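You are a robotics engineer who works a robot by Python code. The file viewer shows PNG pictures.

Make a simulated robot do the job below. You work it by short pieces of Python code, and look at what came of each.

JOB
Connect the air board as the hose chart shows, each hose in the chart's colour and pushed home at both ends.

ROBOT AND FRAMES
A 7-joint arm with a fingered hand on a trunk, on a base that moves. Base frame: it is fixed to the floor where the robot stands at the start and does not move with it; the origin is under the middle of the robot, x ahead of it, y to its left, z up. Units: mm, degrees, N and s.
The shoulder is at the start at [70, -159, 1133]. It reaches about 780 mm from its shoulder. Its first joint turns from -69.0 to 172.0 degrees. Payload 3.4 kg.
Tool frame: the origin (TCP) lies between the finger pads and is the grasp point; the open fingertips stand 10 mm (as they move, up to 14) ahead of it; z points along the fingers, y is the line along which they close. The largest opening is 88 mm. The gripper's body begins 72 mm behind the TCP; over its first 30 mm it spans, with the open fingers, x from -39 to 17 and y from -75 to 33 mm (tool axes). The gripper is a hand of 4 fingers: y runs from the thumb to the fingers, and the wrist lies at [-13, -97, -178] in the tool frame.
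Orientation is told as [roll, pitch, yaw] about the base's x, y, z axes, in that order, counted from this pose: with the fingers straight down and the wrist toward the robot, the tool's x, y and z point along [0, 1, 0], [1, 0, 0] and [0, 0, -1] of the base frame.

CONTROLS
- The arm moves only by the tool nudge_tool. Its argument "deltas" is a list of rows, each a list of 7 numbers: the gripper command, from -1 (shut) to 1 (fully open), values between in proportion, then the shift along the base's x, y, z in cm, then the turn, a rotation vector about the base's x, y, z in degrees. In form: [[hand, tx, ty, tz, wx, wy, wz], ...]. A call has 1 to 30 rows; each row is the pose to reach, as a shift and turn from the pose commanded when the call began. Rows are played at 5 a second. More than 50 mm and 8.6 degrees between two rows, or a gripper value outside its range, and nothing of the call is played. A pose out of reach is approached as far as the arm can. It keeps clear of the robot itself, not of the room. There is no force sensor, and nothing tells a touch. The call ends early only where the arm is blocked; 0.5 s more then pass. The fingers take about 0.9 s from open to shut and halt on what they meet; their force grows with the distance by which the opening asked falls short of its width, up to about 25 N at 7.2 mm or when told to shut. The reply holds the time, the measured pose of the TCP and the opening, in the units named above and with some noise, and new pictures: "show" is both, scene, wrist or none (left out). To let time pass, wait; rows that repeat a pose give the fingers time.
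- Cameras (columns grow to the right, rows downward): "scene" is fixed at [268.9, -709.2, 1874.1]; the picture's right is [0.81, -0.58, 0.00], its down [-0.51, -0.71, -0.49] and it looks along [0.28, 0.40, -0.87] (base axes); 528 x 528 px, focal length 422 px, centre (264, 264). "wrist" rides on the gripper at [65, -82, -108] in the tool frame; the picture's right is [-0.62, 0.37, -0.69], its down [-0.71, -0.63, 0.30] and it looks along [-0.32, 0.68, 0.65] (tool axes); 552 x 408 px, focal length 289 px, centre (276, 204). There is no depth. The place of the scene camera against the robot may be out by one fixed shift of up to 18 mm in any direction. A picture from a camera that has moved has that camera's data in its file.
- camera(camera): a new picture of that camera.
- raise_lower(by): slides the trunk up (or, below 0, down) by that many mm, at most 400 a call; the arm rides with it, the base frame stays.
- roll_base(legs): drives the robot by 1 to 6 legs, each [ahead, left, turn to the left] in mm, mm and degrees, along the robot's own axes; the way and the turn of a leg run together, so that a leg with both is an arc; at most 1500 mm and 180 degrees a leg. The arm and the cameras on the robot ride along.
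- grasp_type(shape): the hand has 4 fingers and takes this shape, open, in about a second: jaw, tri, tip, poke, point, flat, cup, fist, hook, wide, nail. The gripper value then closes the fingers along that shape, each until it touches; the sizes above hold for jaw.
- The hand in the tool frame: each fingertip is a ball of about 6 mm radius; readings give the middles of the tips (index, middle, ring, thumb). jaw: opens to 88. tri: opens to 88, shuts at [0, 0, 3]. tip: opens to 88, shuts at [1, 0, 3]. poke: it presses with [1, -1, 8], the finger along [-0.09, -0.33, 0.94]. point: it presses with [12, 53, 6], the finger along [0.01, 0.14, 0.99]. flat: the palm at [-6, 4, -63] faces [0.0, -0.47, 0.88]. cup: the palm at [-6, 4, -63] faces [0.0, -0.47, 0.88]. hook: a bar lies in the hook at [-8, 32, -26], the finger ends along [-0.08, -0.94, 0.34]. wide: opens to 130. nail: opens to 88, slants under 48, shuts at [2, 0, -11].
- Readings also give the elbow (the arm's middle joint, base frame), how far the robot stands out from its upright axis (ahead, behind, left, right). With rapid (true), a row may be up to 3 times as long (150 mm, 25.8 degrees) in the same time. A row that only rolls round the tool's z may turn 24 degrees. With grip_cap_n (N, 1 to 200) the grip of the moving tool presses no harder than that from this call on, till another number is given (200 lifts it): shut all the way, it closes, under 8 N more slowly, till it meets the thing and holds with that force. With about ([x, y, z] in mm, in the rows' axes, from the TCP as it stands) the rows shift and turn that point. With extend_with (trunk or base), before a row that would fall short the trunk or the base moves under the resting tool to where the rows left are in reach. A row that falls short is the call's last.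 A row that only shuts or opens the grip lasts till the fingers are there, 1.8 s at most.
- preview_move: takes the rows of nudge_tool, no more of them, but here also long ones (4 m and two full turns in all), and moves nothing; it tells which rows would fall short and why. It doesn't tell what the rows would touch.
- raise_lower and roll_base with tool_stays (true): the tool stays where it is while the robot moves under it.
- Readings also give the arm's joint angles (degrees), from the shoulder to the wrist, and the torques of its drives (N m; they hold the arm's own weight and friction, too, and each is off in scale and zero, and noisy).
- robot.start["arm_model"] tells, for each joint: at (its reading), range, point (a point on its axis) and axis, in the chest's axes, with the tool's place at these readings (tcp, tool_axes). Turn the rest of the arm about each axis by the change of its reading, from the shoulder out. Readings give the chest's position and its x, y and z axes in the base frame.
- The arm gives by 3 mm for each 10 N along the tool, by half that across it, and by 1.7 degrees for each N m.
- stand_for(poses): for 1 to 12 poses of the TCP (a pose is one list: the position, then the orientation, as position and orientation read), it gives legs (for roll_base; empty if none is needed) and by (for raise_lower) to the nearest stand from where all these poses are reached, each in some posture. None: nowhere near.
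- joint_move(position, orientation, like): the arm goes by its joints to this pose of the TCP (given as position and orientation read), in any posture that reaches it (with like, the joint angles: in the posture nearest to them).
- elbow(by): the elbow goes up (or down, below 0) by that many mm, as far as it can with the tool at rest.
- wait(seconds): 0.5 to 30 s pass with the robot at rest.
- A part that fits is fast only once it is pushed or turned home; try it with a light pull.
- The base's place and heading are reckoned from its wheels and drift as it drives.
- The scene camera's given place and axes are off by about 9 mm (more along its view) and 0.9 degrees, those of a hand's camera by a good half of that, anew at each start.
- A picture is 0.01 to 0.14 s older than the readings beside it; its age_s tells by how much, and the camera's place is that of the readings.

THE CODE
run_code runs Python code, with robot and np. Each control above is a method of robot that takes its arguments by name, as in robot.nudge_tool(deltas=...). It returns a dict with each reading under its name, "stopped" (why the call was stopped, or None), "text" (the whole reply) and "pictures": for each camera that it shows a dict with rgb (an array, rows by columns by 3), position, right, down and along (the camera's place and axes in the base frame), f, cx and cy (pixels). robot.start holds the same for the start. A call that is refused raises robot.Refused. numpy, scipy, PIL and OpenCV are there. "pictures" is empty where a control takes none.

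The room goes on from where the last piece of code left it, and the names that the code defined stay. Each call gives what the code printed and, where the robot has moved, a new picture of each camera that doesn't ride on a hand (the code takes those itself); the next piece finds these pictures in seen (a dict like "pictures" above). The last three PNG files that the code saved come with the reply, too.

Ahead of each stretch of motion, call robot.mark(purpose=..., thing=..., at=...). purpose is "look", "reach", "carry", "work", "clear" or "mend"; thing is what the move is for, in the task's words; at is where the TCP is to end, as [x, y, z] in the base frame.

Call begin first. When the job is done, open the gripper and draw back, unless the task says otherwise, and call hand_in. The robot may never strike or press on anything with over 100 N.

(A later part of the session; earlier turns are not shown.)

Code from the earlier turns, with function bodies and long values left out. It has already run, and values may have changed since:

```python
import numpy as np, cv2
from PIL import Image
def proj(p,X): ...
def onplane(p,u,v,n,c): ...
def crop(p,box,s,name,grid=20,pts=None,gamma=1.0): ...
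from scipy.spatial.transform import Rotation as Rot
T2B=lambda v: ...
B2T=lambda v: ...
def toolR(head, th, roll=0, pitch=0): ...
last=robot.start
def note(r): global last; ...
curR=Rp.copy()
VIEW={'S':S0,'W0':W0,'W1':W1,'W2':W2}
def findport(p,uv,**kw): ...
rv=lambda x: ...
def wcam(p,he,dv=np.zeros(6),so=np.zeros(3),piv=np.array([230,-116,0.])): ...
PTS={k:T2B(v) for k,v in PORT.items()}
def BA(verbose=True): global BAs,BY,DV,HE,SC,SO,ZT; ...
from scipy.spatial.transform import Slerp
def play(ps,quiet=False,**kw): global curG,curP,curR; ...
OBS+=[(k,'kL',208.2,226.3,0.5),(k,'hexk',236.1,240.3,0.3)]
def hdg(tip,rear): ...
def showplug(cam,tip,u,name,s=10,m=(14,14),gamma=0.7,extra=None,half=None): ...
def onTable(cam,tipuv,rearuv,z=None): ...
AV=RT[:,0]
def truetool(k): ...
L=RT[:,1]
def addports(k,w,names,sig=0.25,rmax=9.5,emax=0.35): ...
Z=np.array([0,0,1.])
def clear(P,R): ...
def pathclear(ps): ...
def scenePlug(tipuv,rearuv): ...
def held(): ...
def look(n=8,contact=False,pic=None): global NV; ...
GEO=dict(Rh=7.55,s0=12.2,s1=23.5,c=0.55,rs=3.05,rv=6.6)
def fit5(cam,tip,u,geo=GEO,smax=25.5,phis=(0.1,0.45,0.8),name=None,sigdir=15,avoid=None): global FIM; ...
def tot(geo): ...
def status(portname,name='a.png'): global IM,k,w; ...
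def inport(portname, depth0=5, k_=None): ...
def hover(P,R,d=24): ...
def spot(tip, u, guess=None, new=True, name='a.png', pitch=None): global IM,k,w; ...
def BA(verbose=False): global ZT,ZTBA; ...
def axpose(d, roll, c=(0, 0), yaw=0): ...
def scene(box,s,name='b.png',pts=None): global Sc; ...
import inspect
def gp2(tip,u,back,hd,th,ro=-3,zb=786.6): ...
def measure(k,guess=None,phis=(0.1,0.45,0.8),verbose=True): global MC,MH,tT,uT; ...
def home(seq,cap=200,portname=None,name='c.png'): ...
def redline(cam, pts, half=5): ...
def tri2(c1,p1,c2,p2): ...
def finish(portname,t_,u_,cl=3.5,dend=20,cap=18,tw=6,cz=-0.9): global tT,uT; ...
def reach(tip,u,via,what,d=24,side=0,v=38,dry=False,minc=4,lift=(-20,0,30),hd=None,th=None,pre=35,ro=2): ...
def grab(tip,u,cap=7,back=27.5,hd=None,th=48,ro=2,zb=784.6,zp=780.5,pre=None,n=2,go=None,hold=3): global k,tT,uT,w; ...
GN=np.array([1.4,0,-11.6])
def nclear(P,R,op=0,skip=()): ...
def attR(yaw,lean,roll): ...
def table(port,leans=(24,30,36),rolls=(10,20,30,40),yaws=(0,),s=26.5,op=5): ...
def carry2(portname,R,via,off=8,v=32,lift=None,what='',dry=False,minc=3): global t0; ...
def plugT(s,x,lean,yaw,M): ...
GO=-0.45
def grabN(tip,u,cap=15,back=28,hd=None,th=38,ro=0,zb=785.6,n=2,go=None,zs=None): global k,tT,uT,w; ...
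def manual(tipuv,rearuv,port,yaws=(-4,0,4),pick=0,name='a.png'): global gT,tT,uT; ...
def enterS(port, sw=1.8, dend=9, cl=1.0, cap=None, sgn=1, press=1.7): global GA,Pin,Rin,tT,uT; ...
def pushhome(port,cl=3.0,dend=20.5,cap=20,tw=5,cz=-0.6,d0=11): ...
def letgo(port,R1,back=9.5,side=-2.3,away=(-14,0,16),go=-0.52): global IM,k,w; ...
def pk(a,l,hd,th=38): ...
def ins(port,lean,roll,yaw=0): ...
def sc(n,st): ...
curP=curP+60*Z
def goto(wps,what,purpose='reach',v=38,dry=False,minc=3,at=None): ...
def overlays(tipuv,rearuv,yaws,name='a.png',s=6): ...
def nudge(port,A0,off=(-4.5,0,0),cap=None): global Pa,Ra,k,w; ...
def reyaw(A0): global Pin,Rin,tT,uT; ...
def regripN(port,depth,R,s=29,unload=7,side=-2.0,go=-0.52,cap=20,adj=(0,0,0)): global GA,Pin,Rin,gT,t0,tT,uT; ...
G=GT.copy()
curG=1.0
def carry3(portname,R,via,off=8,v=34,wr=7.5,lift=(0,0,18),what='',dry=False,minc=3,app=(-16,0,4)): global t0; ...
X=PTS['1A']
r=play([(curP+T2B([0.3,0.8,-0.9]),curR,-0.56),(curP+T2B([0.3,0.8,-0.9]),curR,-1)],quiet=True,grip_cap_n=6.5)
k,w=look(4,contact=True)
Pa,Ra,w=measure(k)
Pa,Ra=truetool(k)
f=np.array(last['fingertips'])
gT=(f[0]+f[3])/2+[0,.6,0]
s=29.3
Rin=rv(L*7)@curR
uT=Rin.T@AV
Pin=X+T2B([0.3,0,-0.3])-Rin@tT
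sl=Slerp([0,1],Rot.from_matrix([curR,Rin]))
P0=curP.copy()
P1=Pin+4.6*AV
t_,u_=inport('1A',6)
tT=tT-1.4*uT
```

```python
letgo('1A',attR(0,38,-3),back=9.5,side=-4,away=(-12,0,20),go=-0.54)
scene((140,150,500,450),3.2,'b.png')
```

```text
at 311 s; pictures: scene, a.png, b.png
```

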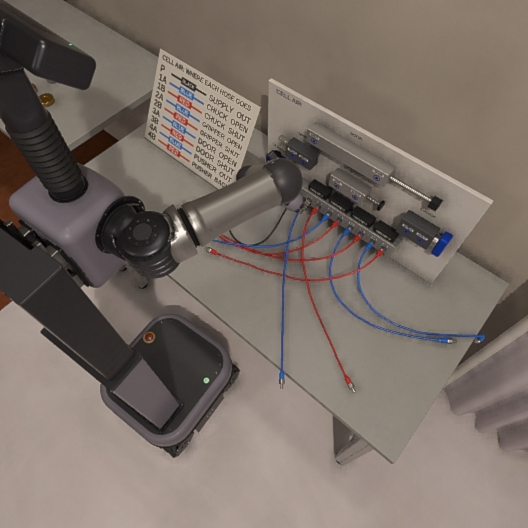

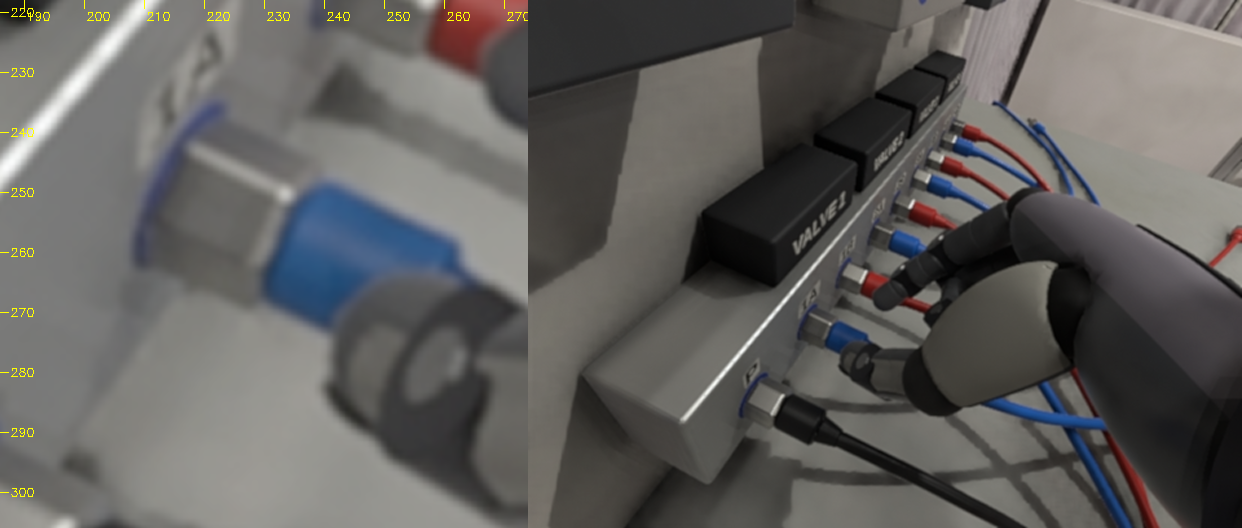

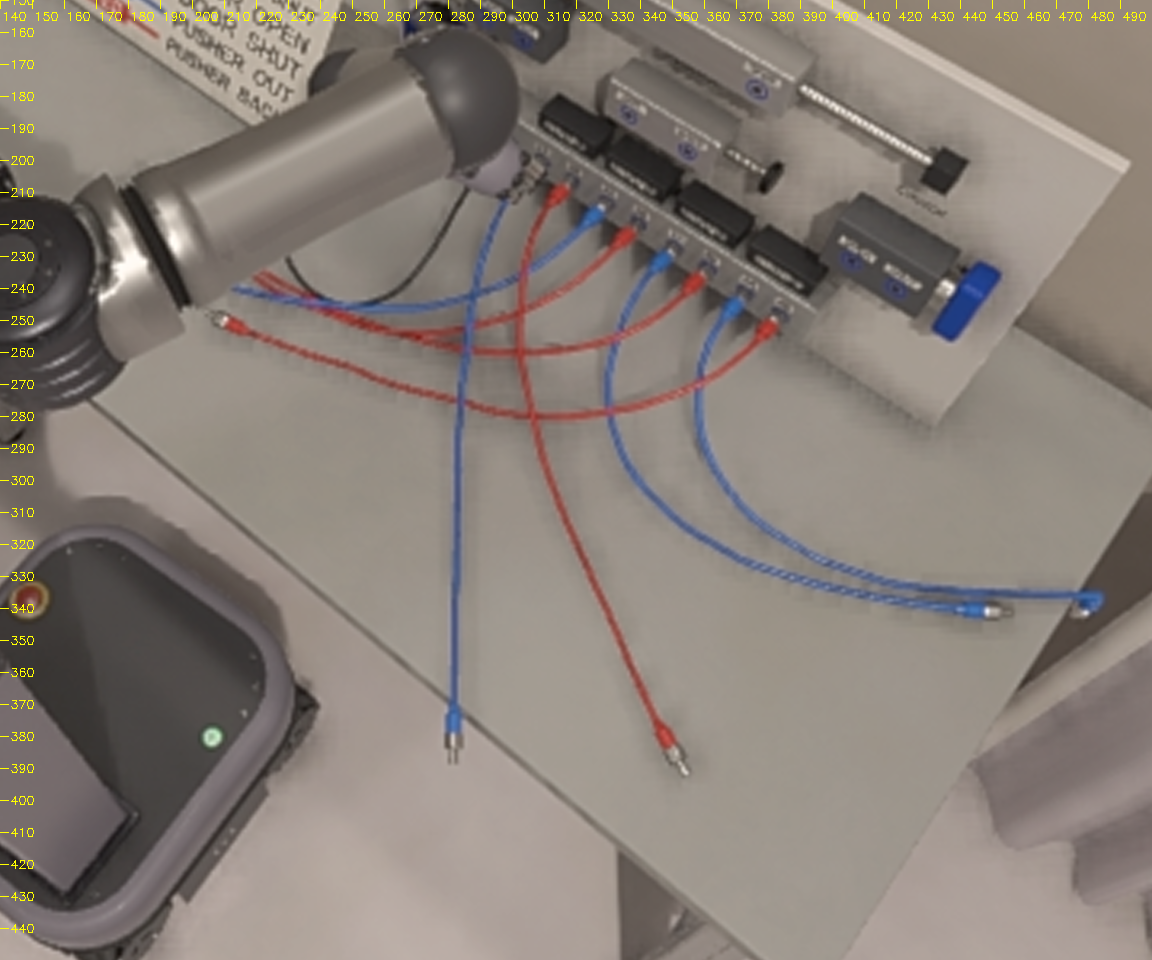

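```python
G=GN.copy();GOFF=GN+[0,0.3,0]
tip,u,hd=scenePlug((354.3,391.7),(345,374.5));print(B2T(tip),hd)
P,R=gp2(tip,u,28,hd,38,0);Ph=hover(P,R,24)+10*Z
wps=[(curP+T2B([-28,-4,22]),toolR(-6,38,-2),curG),(T2B([610,-520,895]),toolR(-55,38,0),GO),(hover(P,R,62)+14*Z,toolR(hd+9,38,0),GO),(Ph,R,GO)]
goto(wps,'free plug of the red hose from 1B',at=P,v=42)
r=note(robot.grasp_type(shape='nail'));curG=1.0;SHAPE='nail'
k,w=look(6);Image.fromarray(cv2.resize(w['rgb'],None,fx=2,fy=2,interpolation=cv2.INTER_CUBIC)).save('b.png');print(proj(w,tip),proj(w,tip-38*u))
tip,u=spot(tip,u,new=False)
table('cR',leans=(18,24),rolls=(-10,-18,-26),yaws=(0,10),s=28)
```

```text
[ 427.21014044 -760.42921387  787.6       ] -115.8153739110636
17 rows (42.1, 'cam', 'gripper') (24.9, 'thTip', '1A') every row is in reach
t 315.1 tcp [ 443.7 -726.5  807.1] err [0.2 1.  1.6] 0.3 gap 22.1 q [80, 68, 36, 58, 104, 83, 31]
[206.95409646 242.83049031] [266.39418144 269.64878416]
plug [ 428.4 -762.2  787.6] hd -115.3 moved [ 1.2 -1.8 -0. ] fit 0.18 pitch 1.6
0 18 -10 (-4.8, 'cam', 'doorrod') (6.0, 'ixMid', 'disc') (7.6, 'ixMid', 'disc') every row is in reach
0 18 -18 (3.7, 'cam', 'door') (6.6, 'ixMid', 'disc') (7.6, 'ixMid', 'disc') every row is in reach
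0 18 -26 (8.1, 'cam', 'board') (7.0, 'ixPIP', 'disc') (8.1, 'ixMid', 'disc') every row is in reach
0 24 -10 (-6.3, 'cam', 'doorrod') (6.5, 'ixMid', 'disc') (7.8, 'ixDIP', 'disc') every row is in reach
0 24 -18 (1.8, 'cam', 'door') (7.1, 'ixMid', 'disc') (8.2, 'ixMid', 'disc') every row is in reach
0 24 -26 (10.0, 'cam', 'door') (8.1, 'ixMid', 'disc') (8.6, 'ixMid', 'disc') every row is in reach
10 18 -10 (-1.6, 'cam', 'doorrod') (-0.6, 'ixPIP', 'disc') (0.8, 'ixPIP', 'disc') every row is in reach
10 18 -18 (1.5, 'cam', 'door') (-0.6, 'ixPIP', 'disc') (0.8, 'ixPIP', 'disc') every row is in reach
10 18 -26 (10.9, 'cam', 'pushrod') (-0.3, 'ixPIP', 'disc') (0.8, 'ixPIP', 'disc') every row is in reach
10 24 -10 (6.2, 'cam', 'doorrod') (0.6, 'ixPIP', 'disc') (1.7, 'ixMid', 'disc') every row is in reach
10 24 -18 (6.1, 'cam', 'door') (0.6, 'ixPIP', 'disc') (1.7, 'ixMid', 'disc') every row is in reach
10 24 -26 (14.5, 'cam', 'door') (0.8, 'ixPIP', 'disc') (2.0, 'ixPIP', 'disc') every row is in reach
at 325 s; pictures: scene, b.png, a.png
```

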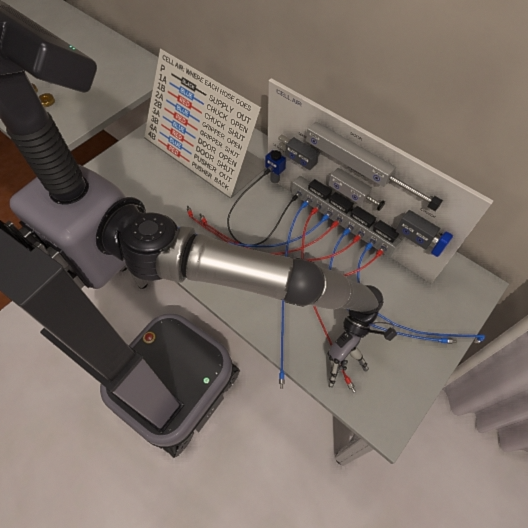

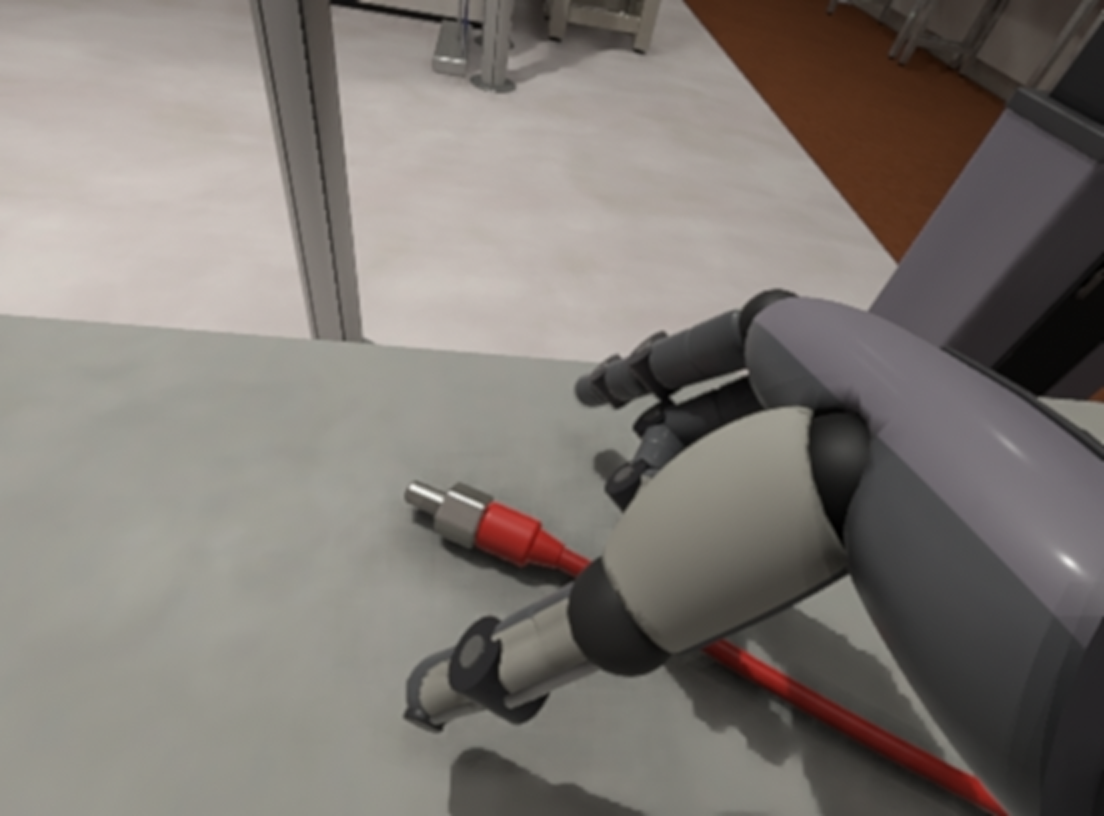

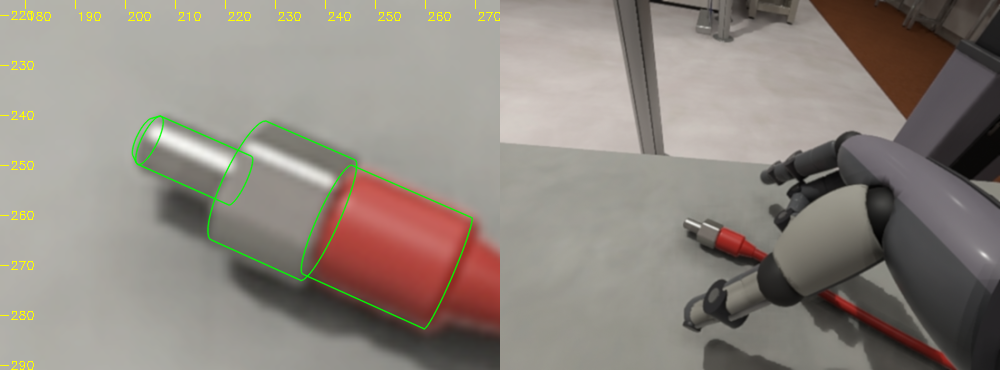

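```python
def grabN(tip,u,cap=16,back=28,hd=None,th=38,ro=0,zb=785.6,n=2,go=None):
    global tT,uT,k,w,gT
    go=GO if go is None else go
    P,R=gp2(tip,u,back,hdg(tip,tip-u) if hd is None else hd,th,ro,zb)
    pre=[(curP+(P-curP)*0.2,R,0.3),(curP+(P-curP)*0.4,R,-0.25)] if curG>0 else []
    r=play(pre+[(P+(curP-P)*(0.45 if curG>0 else 0.5)*Z-R[:,2]*[1,1,0]*6,R,go),(P+[0,0,3.5],R,go),(P,R,go),(P,R,-1)],quiet=True,grip_cap_n=cap)
    f=np.array(r['fingertips']);Pa=np.array(r['position'])
    print('defl',B2T(Pa-curP).round(1),f[0],f[3])
    if not held(): return False
    gT=(f[0]+f[3])/2+[0,.4,0];l=np.radians(24);uT=np.array([np.cos(l),0,np.sin(l)]);tT=gT+back*uT;return True
assert grabN(tip,u,back=29)
carry3('cR',attR(0,30,-24),[([465,-770,865],toolR(-100,40,-4)),([570,-765,945],toolR(-72,42,-12)),([665,-705,972],toolR(-30,34,-20))],off=45,v=38,what='red hose plug to CHUCK SHUT',app=(-14,-6,1))
k,w=look(5);addports(k,w,['cR','cL'],rmax=10.5)
Image.fromarray(cv2.resize(w['rgb'],None,fx=2,fy=2,interpolation=cv2.INTER_CUBIC)).save('b.png')
crop(w,(130,150,330,320),5.5,'a.png',gamma=0.6,grid=10,pts=[proj(w,PTS[p]) for p in('cR','cL')]);print(last['fingertips'])
```

```text
defl [-0.6 -2.   1.4] [  4.7   9.7 -10.7] [  2.5 -11.6 -13.4]
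18 rows (60.2, 'cam', 'door') (64.8, 'ixDIP', 'disc') every row is in reach
t 333.2 tcp [ 719.5 -681.1  953.5] err [-1.2 -2.2 -0.3] 0.2 gap 7.8 q [123, 70, 17, 94, 24, 70, -23]
held
cR [-4.3  1.1] 0.62 skip; cL [-12.4   6.3] 0.58 skip; 
[[2.7, 8.0, -10.4], [-6.2, -2.3, -48.9], [-21.0, -2.7, -55.4], [-1.2, -12.7, -11.7]]
at 333 s; pictures: scene, b.png, a.png
```

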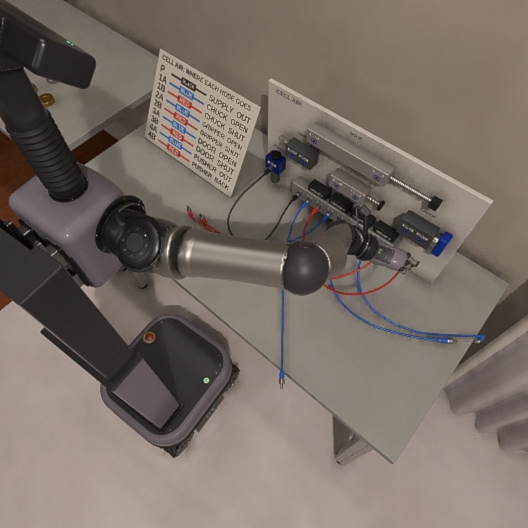

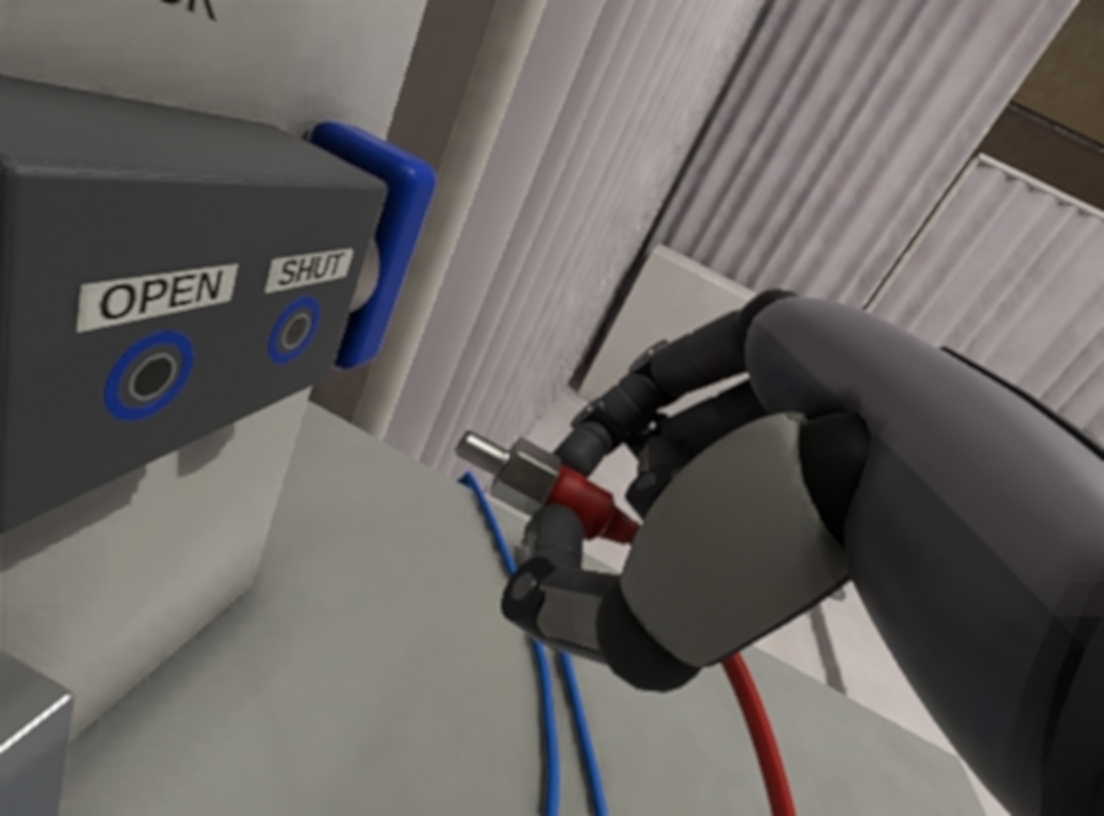

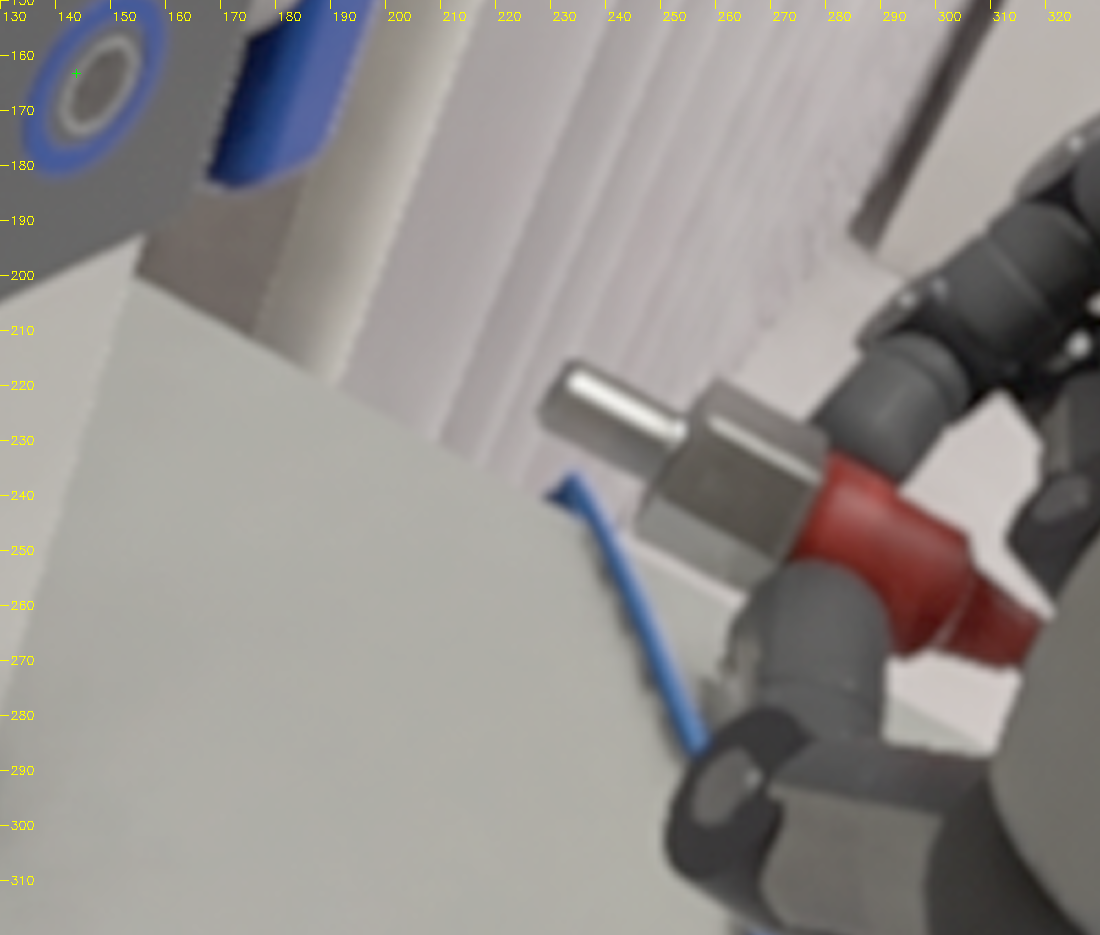

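```python
def ringfit(w,uv,a,rad=9.3):
    # centre of the blue ring, found on the picture rectified to the port's face
    X0=onplane(w,*uv,AV,a);g=np.arange(-14,14.01,0.2);Y,Zz=np.meshgrid(g,g);q=proj(w,(X0+Y[...,None]*L+Zz[...,None]*Z).reshape(-1,3)).reshape(len(g),len(g),2)
    im=cv2.remap(w['rgb'].astype(np.float32),(q[...,0]-0.5*OFFPX).astype(np.float32),(q[...,1]-0.5*OFFPX).astype(np.float32),cv2.INTER_CUBIC)
    b=im[...,2]-(im[...,0]+im[...,1])/2;b-=np.median(b);best=(-1e9,)
    def sc(c):
        r=np.hypot(Y-c[0],Zz-c[1]);m=np.exp(-((r-7.6)/1.5)**2);m-=m.mean();return -(m*b).sum()/np.linalg.norm(m)/np.linalg.norm(b-b.mean())
    from scipy.optimize import minimize
    o=min((minimize(sc,c,method='Nelder-Mead',options=dict(xatol=.02,fatol=1e-5,initial_simplex=np.array([c,c+[1,0],c+[0,1]]))) for c in np.array([[0.,0],[2,0],[-2,0],[0,2],[0,-2]])),key=lambda o:o.fun)
    return proj(w,X0+o.x[0]*L+o.x[1]*Z),-o.fun
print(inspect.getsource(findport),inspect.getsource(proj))
OFFPX=1
for p,uv in (('cR',(147.3,165)),('cL',(75.2,187.5))):
    print(p,ringfit(w,uv,B2T(PTS[p])[0]),findport(w,np.array(uv),a=B2T(PTS[p])[0],rmax=9.5),proj(w,PTS[p]))
Pa,Ra=truetool(k)
manual((231.2,219.8),(298.8,257.3),'cR',yaws=(3,6,9,12),pick=7,name='b.png')
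f=np.array(last['fingertips']);av=[(Pa+Ra@(f[3]),7),(Pa+Ra@f[0],5)];t_,u_=Pa+Ra@tT,Ra@uT
for it in range(2): t_,u_,c,x=fit5(w,t_,u_,GEO,avoid=av);uu=Ra.T@u_;print(round(c,2),B2T(u_).round(3),'yaw',np.degrees(-np.arcsin(uu[1])).round(1),proj(w,t_).round(1))
```

```text
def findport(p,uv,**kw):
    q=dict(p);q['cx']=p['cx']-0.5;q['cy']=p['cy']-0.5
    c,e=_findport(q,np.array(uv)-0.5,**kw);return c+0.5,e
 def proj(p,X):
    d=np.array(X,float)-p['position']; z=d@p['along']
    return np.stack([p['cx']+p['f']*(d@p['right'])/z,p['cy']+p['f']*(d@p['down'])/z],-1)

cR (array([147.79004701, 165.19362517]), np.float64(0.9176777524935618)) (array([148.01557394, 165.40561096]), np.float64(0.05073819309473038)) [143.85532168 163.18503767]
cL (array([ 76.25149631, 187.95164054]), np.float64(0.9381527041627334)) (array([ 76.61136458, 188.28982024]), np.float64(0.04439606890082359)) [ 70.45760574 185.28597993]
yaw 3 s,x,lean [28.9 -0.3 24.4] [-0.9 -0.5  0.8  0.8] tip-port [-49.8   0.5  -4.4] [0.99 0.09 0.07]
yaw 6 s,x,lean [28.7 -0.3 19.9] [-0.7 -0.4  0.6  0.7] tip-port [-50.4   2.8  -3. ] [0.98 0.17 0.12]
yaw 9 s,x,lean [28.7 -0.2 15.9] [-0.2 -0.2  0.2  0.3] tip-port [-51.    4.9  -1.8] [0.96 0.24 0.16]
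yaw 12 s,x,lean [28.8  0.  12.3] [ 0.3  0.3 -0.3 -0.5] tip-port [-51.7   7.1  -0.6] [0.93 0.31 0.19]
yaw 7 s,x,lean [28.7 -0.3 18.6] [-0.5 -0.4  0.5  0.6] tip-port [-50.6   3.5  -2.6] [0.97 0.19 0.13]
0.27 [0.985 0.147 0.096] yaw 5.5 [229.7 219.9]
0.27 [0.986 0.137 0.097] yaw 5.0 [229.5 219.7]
at 333 s; pictures: b.png
```

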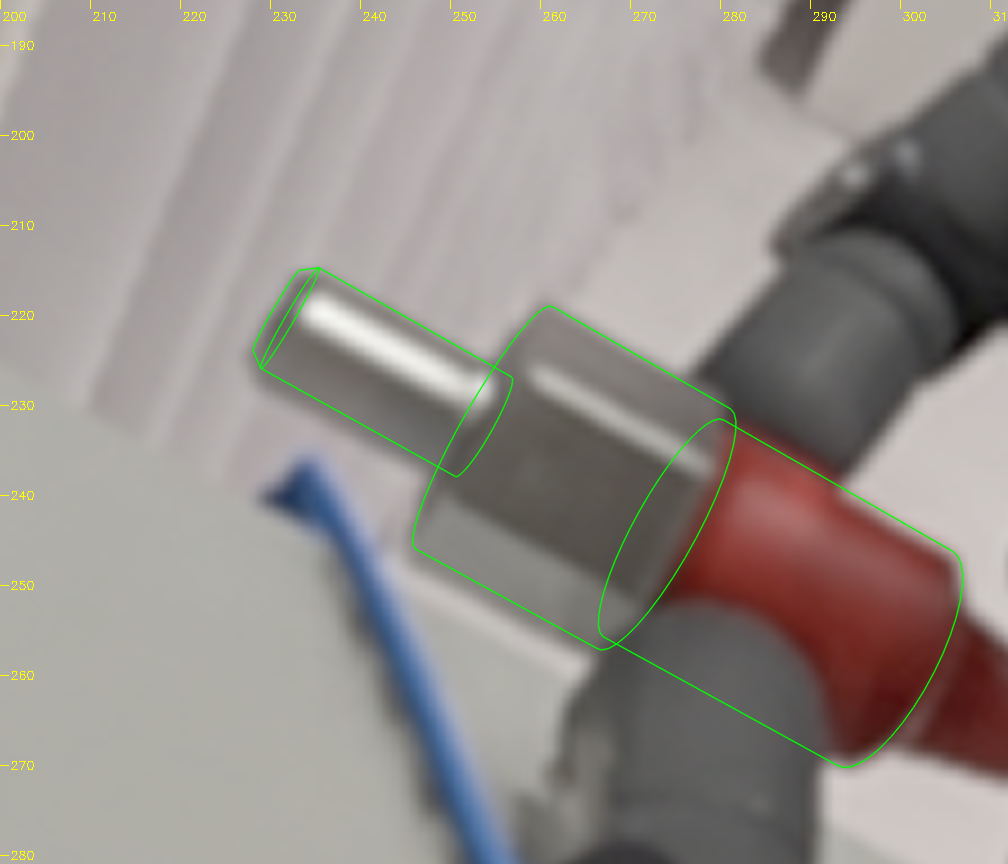

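```python
def addp(k,w,guess):
    for p,uv in guess.items():
        q,e=findport(w,np.array(uv,float),a=B2T(PTS[p])[0],rmax=9.5);print(p,(q-proj(w,PTS[p])).round(1),round(e,2),end='; ')
        if e<0.3: OBS.append((k,p,*q,0.25))
    BA();print({p:B2T(PTS[p]).round(1).tolist() for p in guess},DV[k].round(2))
addp(k,w,{'cR':(148,165.4),'cL':(76.6,188.3)})
w=wcam(VIEW[k],HE,DV[k]);print([ (p,(proj(w,PTS[p])).round(1)) for p in('cR','cL')])
manual((230.6,219.8),(298.8,257.3),'cR',yaws=(),pick=6,name='b.png')
Rn=attR(-2,25,-25);nudge('cR',Rn@curR.T,off=(-5,0,0))
```

```text
cR [4.2 2.2] 0.05; cL [6.1 3. ] 0.04; {'cR': [790.5, -672.0, 968.2], 'cL': [790.8, -631.9, 968.1]} [ 0.85  0.48  0.63  0.   -0.03  0.02]
[('cR', array([148. , 165.4])), ('cL', array([ 76.6, 188.2]))]
yaw 6 s,x,lean [28.8 -0.3 20.5] [-0.5 -0.3  0.4  0.5] tip-port [-48.    2.9  -3.2] [0.98 0.16 0.11]
(12.3, 'cam', 'door') (24.0, 'ixDIP', 'disc') (5.7, 'cam', 'door') (10.2, 'ixMid', 'disc')
334.2 [2.7, 8.0, -10.4] [-1.5, -12.7, -12.2] [-3.5  0.5 -0.7] [0.99 0.1  0.04]
at 334 s; pictures: scene, b.png, a.png
```

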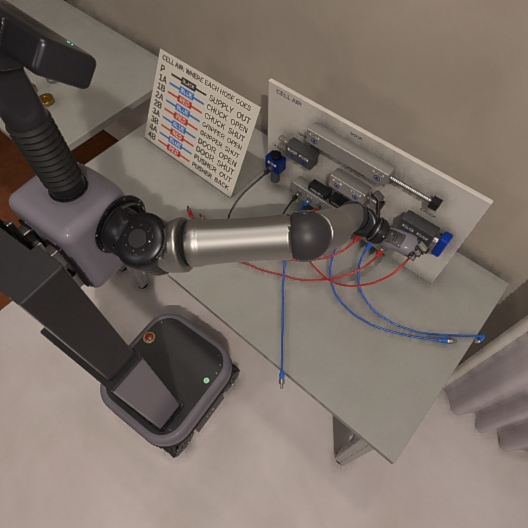

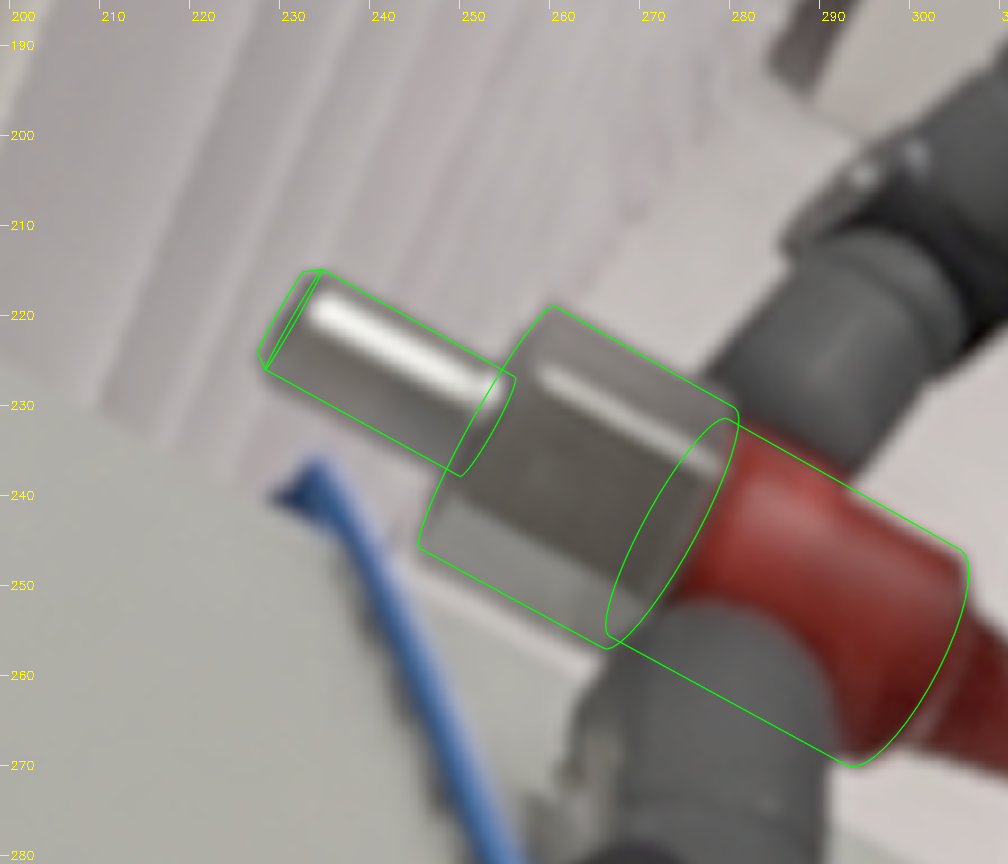

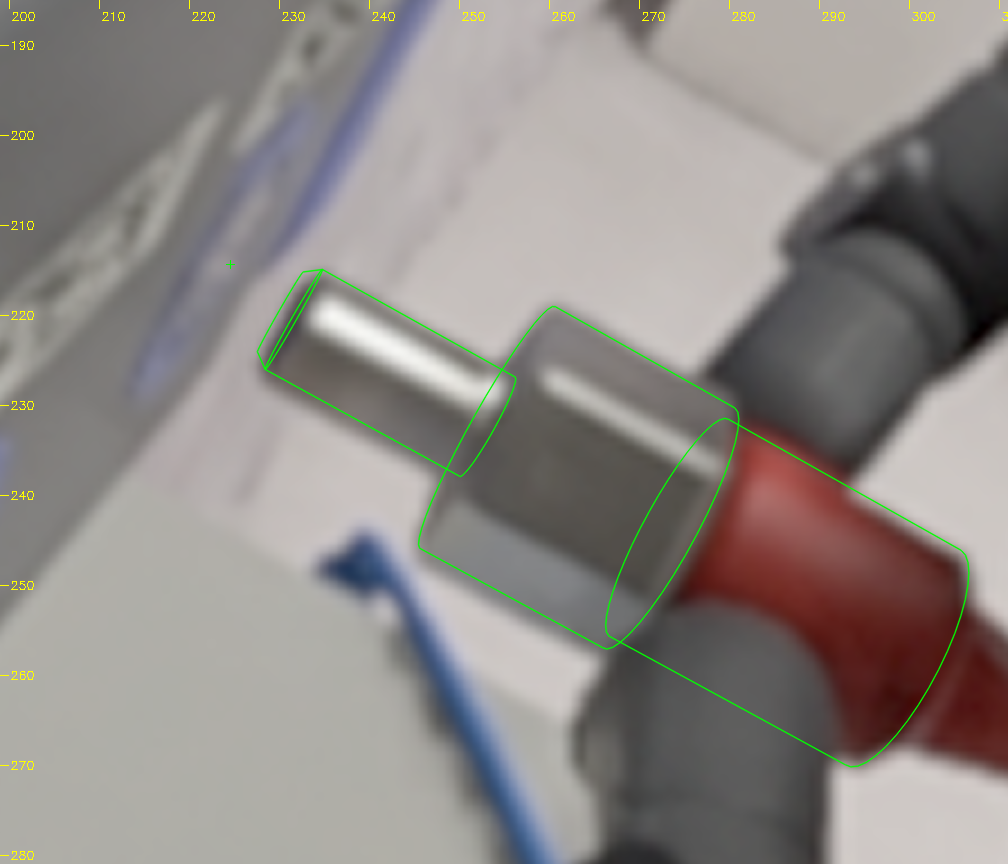

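```python
def pushhome(port,cl=3.0,dend=20.5,cap=20,tw=(5,-5),cz=-0.6,d0=11,r0=0):
    seq=[(d0,r0,.4*cl,.3*cz),(13,r0,.5*cl,.5*cz),(15,r0+tw[0],.62*cl,.8*cz),(16.5,r0,.72*cl,cz),(18,r0+tw[1],.83*cl,cz),(dend-1,r0,.93*cl,cz),(dend,r0,cl,cz)]
    ps=[axpose(min(d-2,13),r,(0,0)) for d,r,_,_ in seq];c=pathclear(ps),min(nclear(p,r,0,(port,)) for p,r,g in ps);print('clear',c);assert c[0][0]>1.5
    F=home(seq,cap=cap,portname=port);Pa,Ra=truetool(k);X=PTS[port]
    showplug(w,X+12.2*AV,AV,'a.png',s=8,half=(62,50),gamma=0.6,extra=[proj(w,X)])
    return (Pa+Ra@tT-X)@AV,F
t0=np.array(last['joint torques'])
d,F=enterS('cR',sw=2.2,press=1.6,adj=(0.6,0,0.1),cl=1.3);Image.open('a.png').save('b.png')
```

```text
clear (4.6, 'cam', 'door')
defl [-2.9 -2.9  0.6] F [ 4.6  2.  -0.5] tips [  3.1   7.6 -10.2] [ -1.  -10.7 -12.7] sep 18.9 tip-port [ 6.9 -1.5  1.4]
336.4
at 336 s; pictures: scene, c.png, a.png, b.png
```

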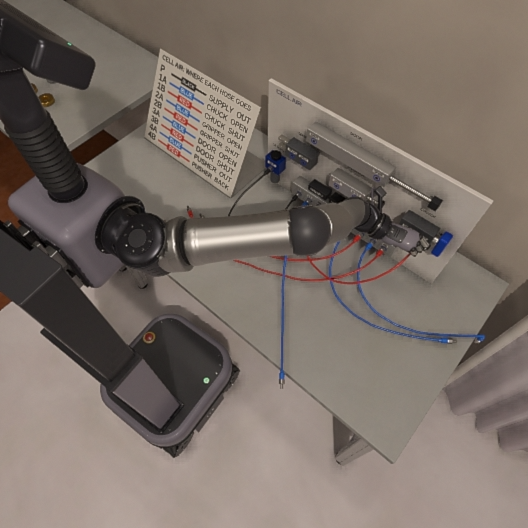

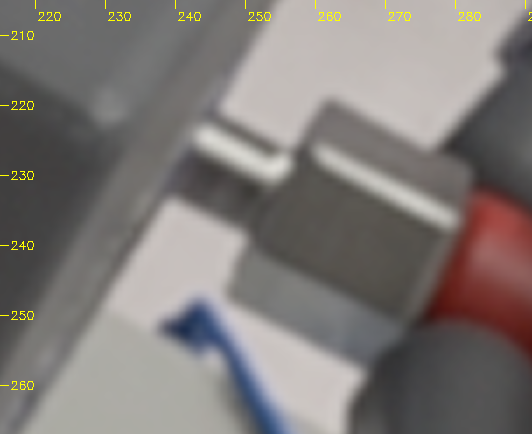

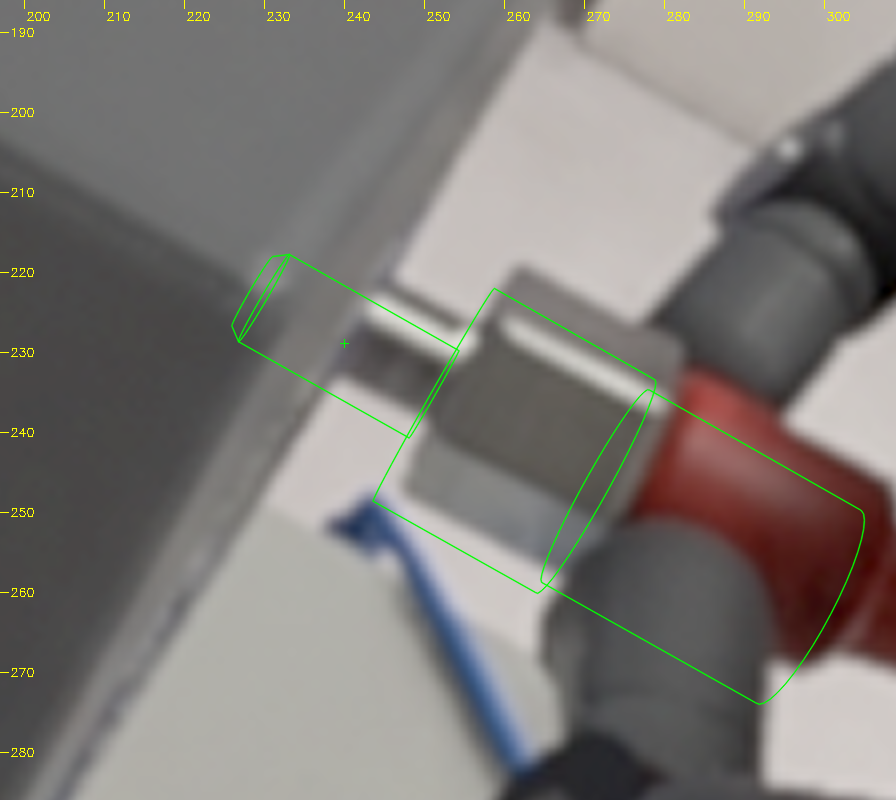

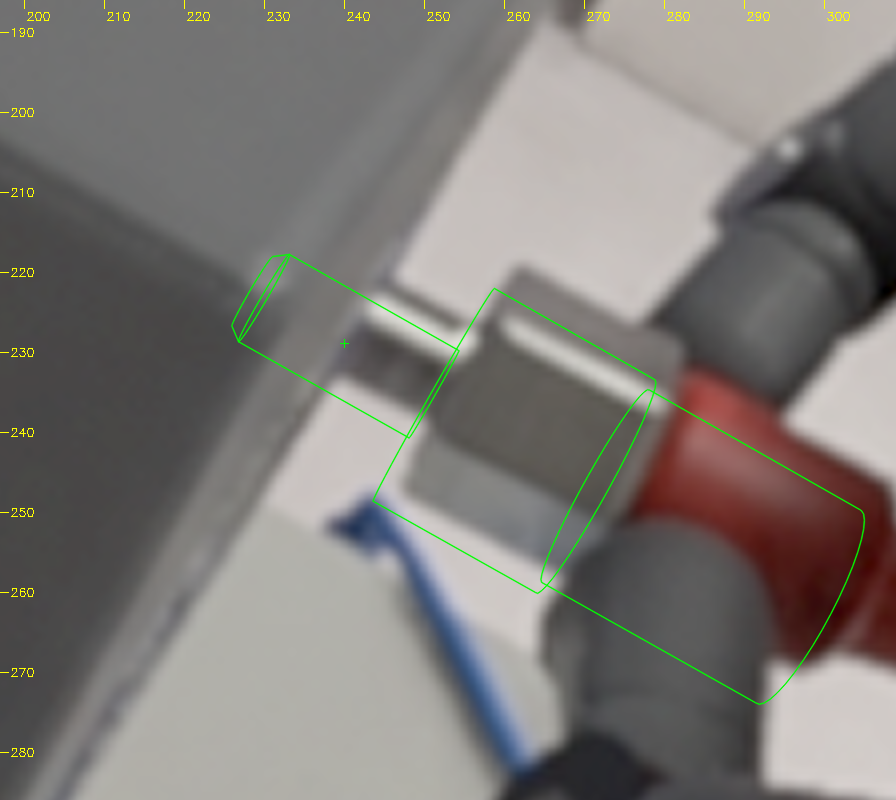

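```python
Pin=Pin+T2B([0,1.3,-0.9])
d,F=pushhome('cR',cl=3.8,dend=21,cap=22,tw=(-4,1),r0=-1.5,d0=10.5)
```

```text
clear ((6.2, 'cam', 'door'), (9.2, 'thTip', 'chuck'))
defl [-8.1 -3.9  0.6] F [13.7  4.1 -2.3] tips [  3.3   8.4 -11.2] [ -1.3 -10.7 -12.6] sep 19.7 tip-port [13.7  1.1 -0.1]
at 338 s; pictures: scene, c.png, a.png
```

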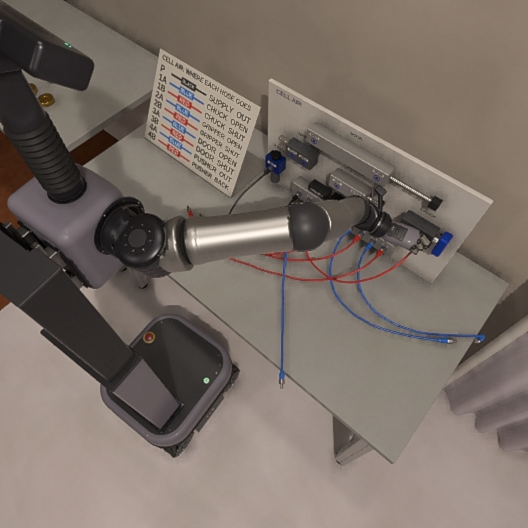

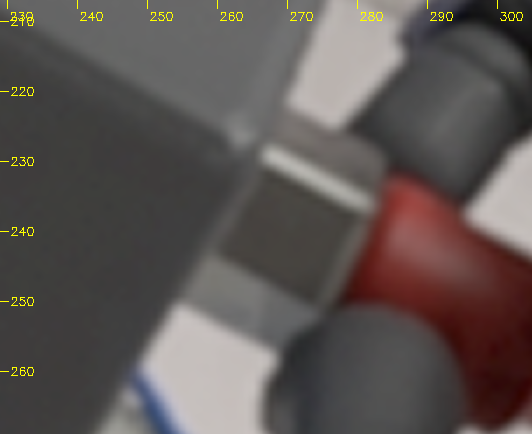

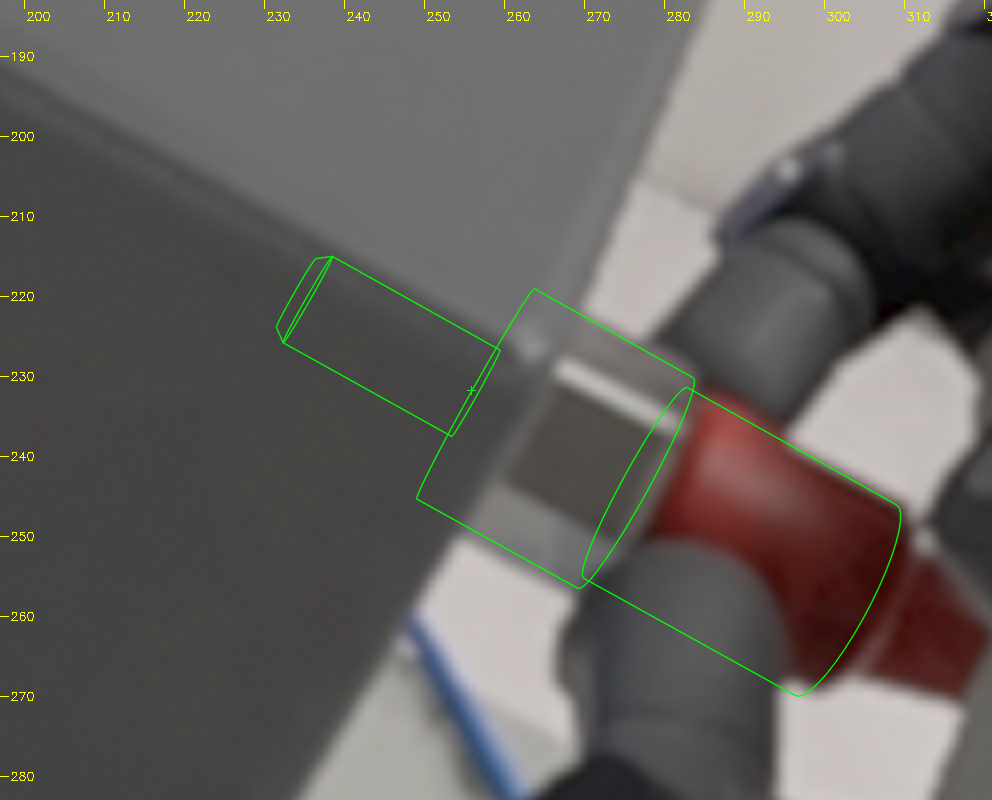

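```python
letgo('cR',attR(0,33,-20),back=10,side=-3.5,away=(-20,2,16))
addports(k,w,['cL'],rmax=9.5)
scene((250,330,320,400),13,'b.png')
```

```text
cL [-0.6 -0.4] 0.09 ;
at 340 s; pictures: scene, a.png, b.png
```

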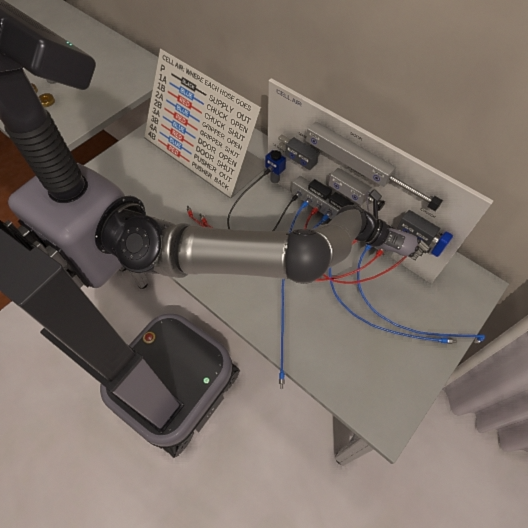

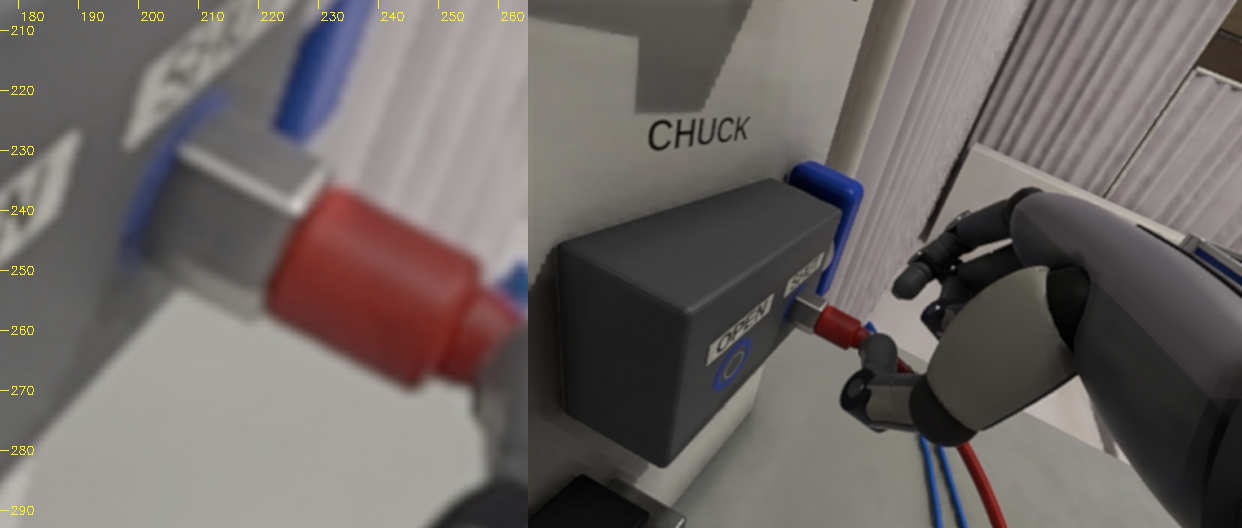

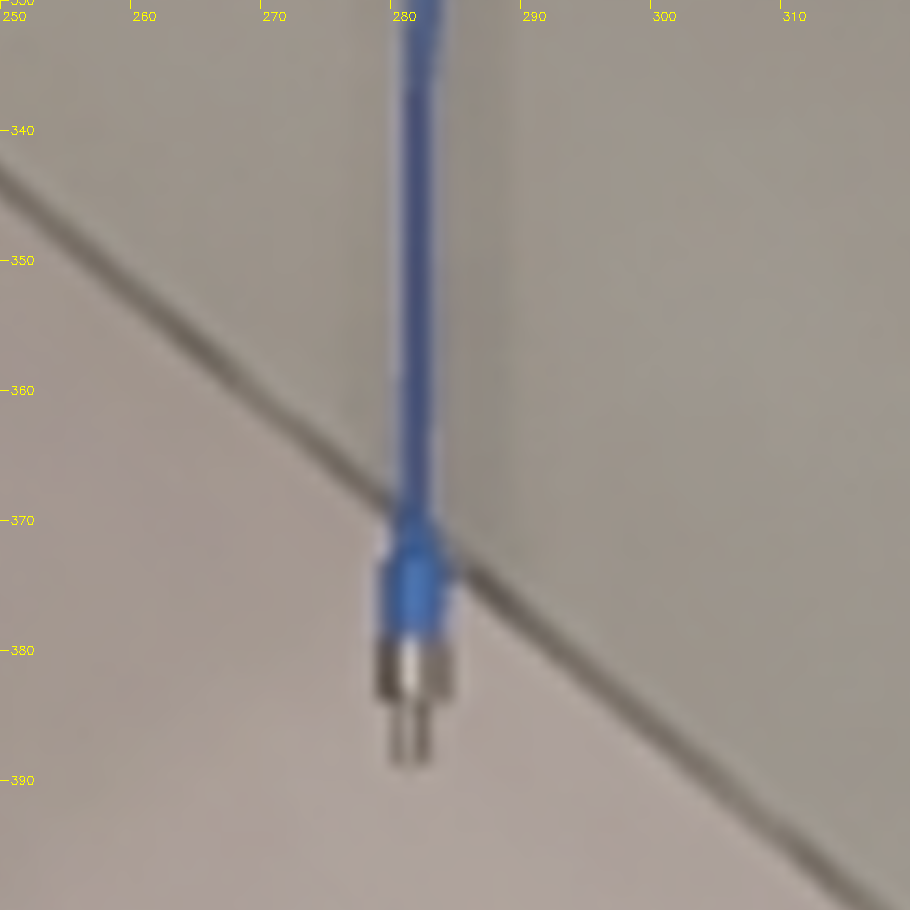

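```python
tip,u=onTable(SC,(281.5,389),(282,368),z=784.5);hd=hdg(tip,tip-u);print(B2T(tip),hd,B2T(onplane(SC,282,370.3,[0,0,1],781)))
P,R=gp2(tip,u,28,hd,36,10,785.5);Ph=hover(P,R,24)+3*Z
wps=[(curP+T2B([-25,6,22]),toolR(-8,34,-16),curG),(T2B([590,-640,985]),toolR(-55,36,-5),GO),(T2B([430,-590,880]),toolR(-112,36,5),GO),(hover(P,R,55)+6*Z,toolR(hd+6,36,9),GO),(Ph,R,GO)]
goto(wps,'free plug of the blue hose from 1A',at=P,v=42)
k,w=look(6);Image.fromarray(cv2.resize(w['rgb'],None,fx=2,fy=2,interpolation=cv2.INTER_CUBIC)).save('b.png')
Pa,Ra=truetool(k);f=np.array(last['fingertips']);t_,u_=tip,u
for it in range(2): t_,u_,c,x=fit5(w,t_,u_,GEO,sigdir=8,avoid=[(Pa+Ra@f[3],8)]);print(round(c,2),B2T(t_).round(1),B2T(u_).round(3))
showplug(w,t_,u_,'a.png',s=8,half=(66,50))
```

```text
[ 314.97866783 -616.28346898  784.5       ] -142.37955243619388 [ 353.55188051 -586.88106311  781.        ]
21 rows (32.1, 'cam', 'door') (19.6, 'thTip', 'cR') every row is in reach
t 345.3 tcp [ 345.2 -592.5  798.5] err [2.1 0.5 0.9] 0.4 gap 24.0 q [116, 100, 18, 100, 88, 86, 75]
0.31 [ 318.7 -615.7  781.8] [-0.749 -0.655 -0.095]
0.28 [ 319.3 -615.6  780.7] [-0.774 -0.62  -0.131]
at 345 s; pictures: scene, b.png, a.png
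```

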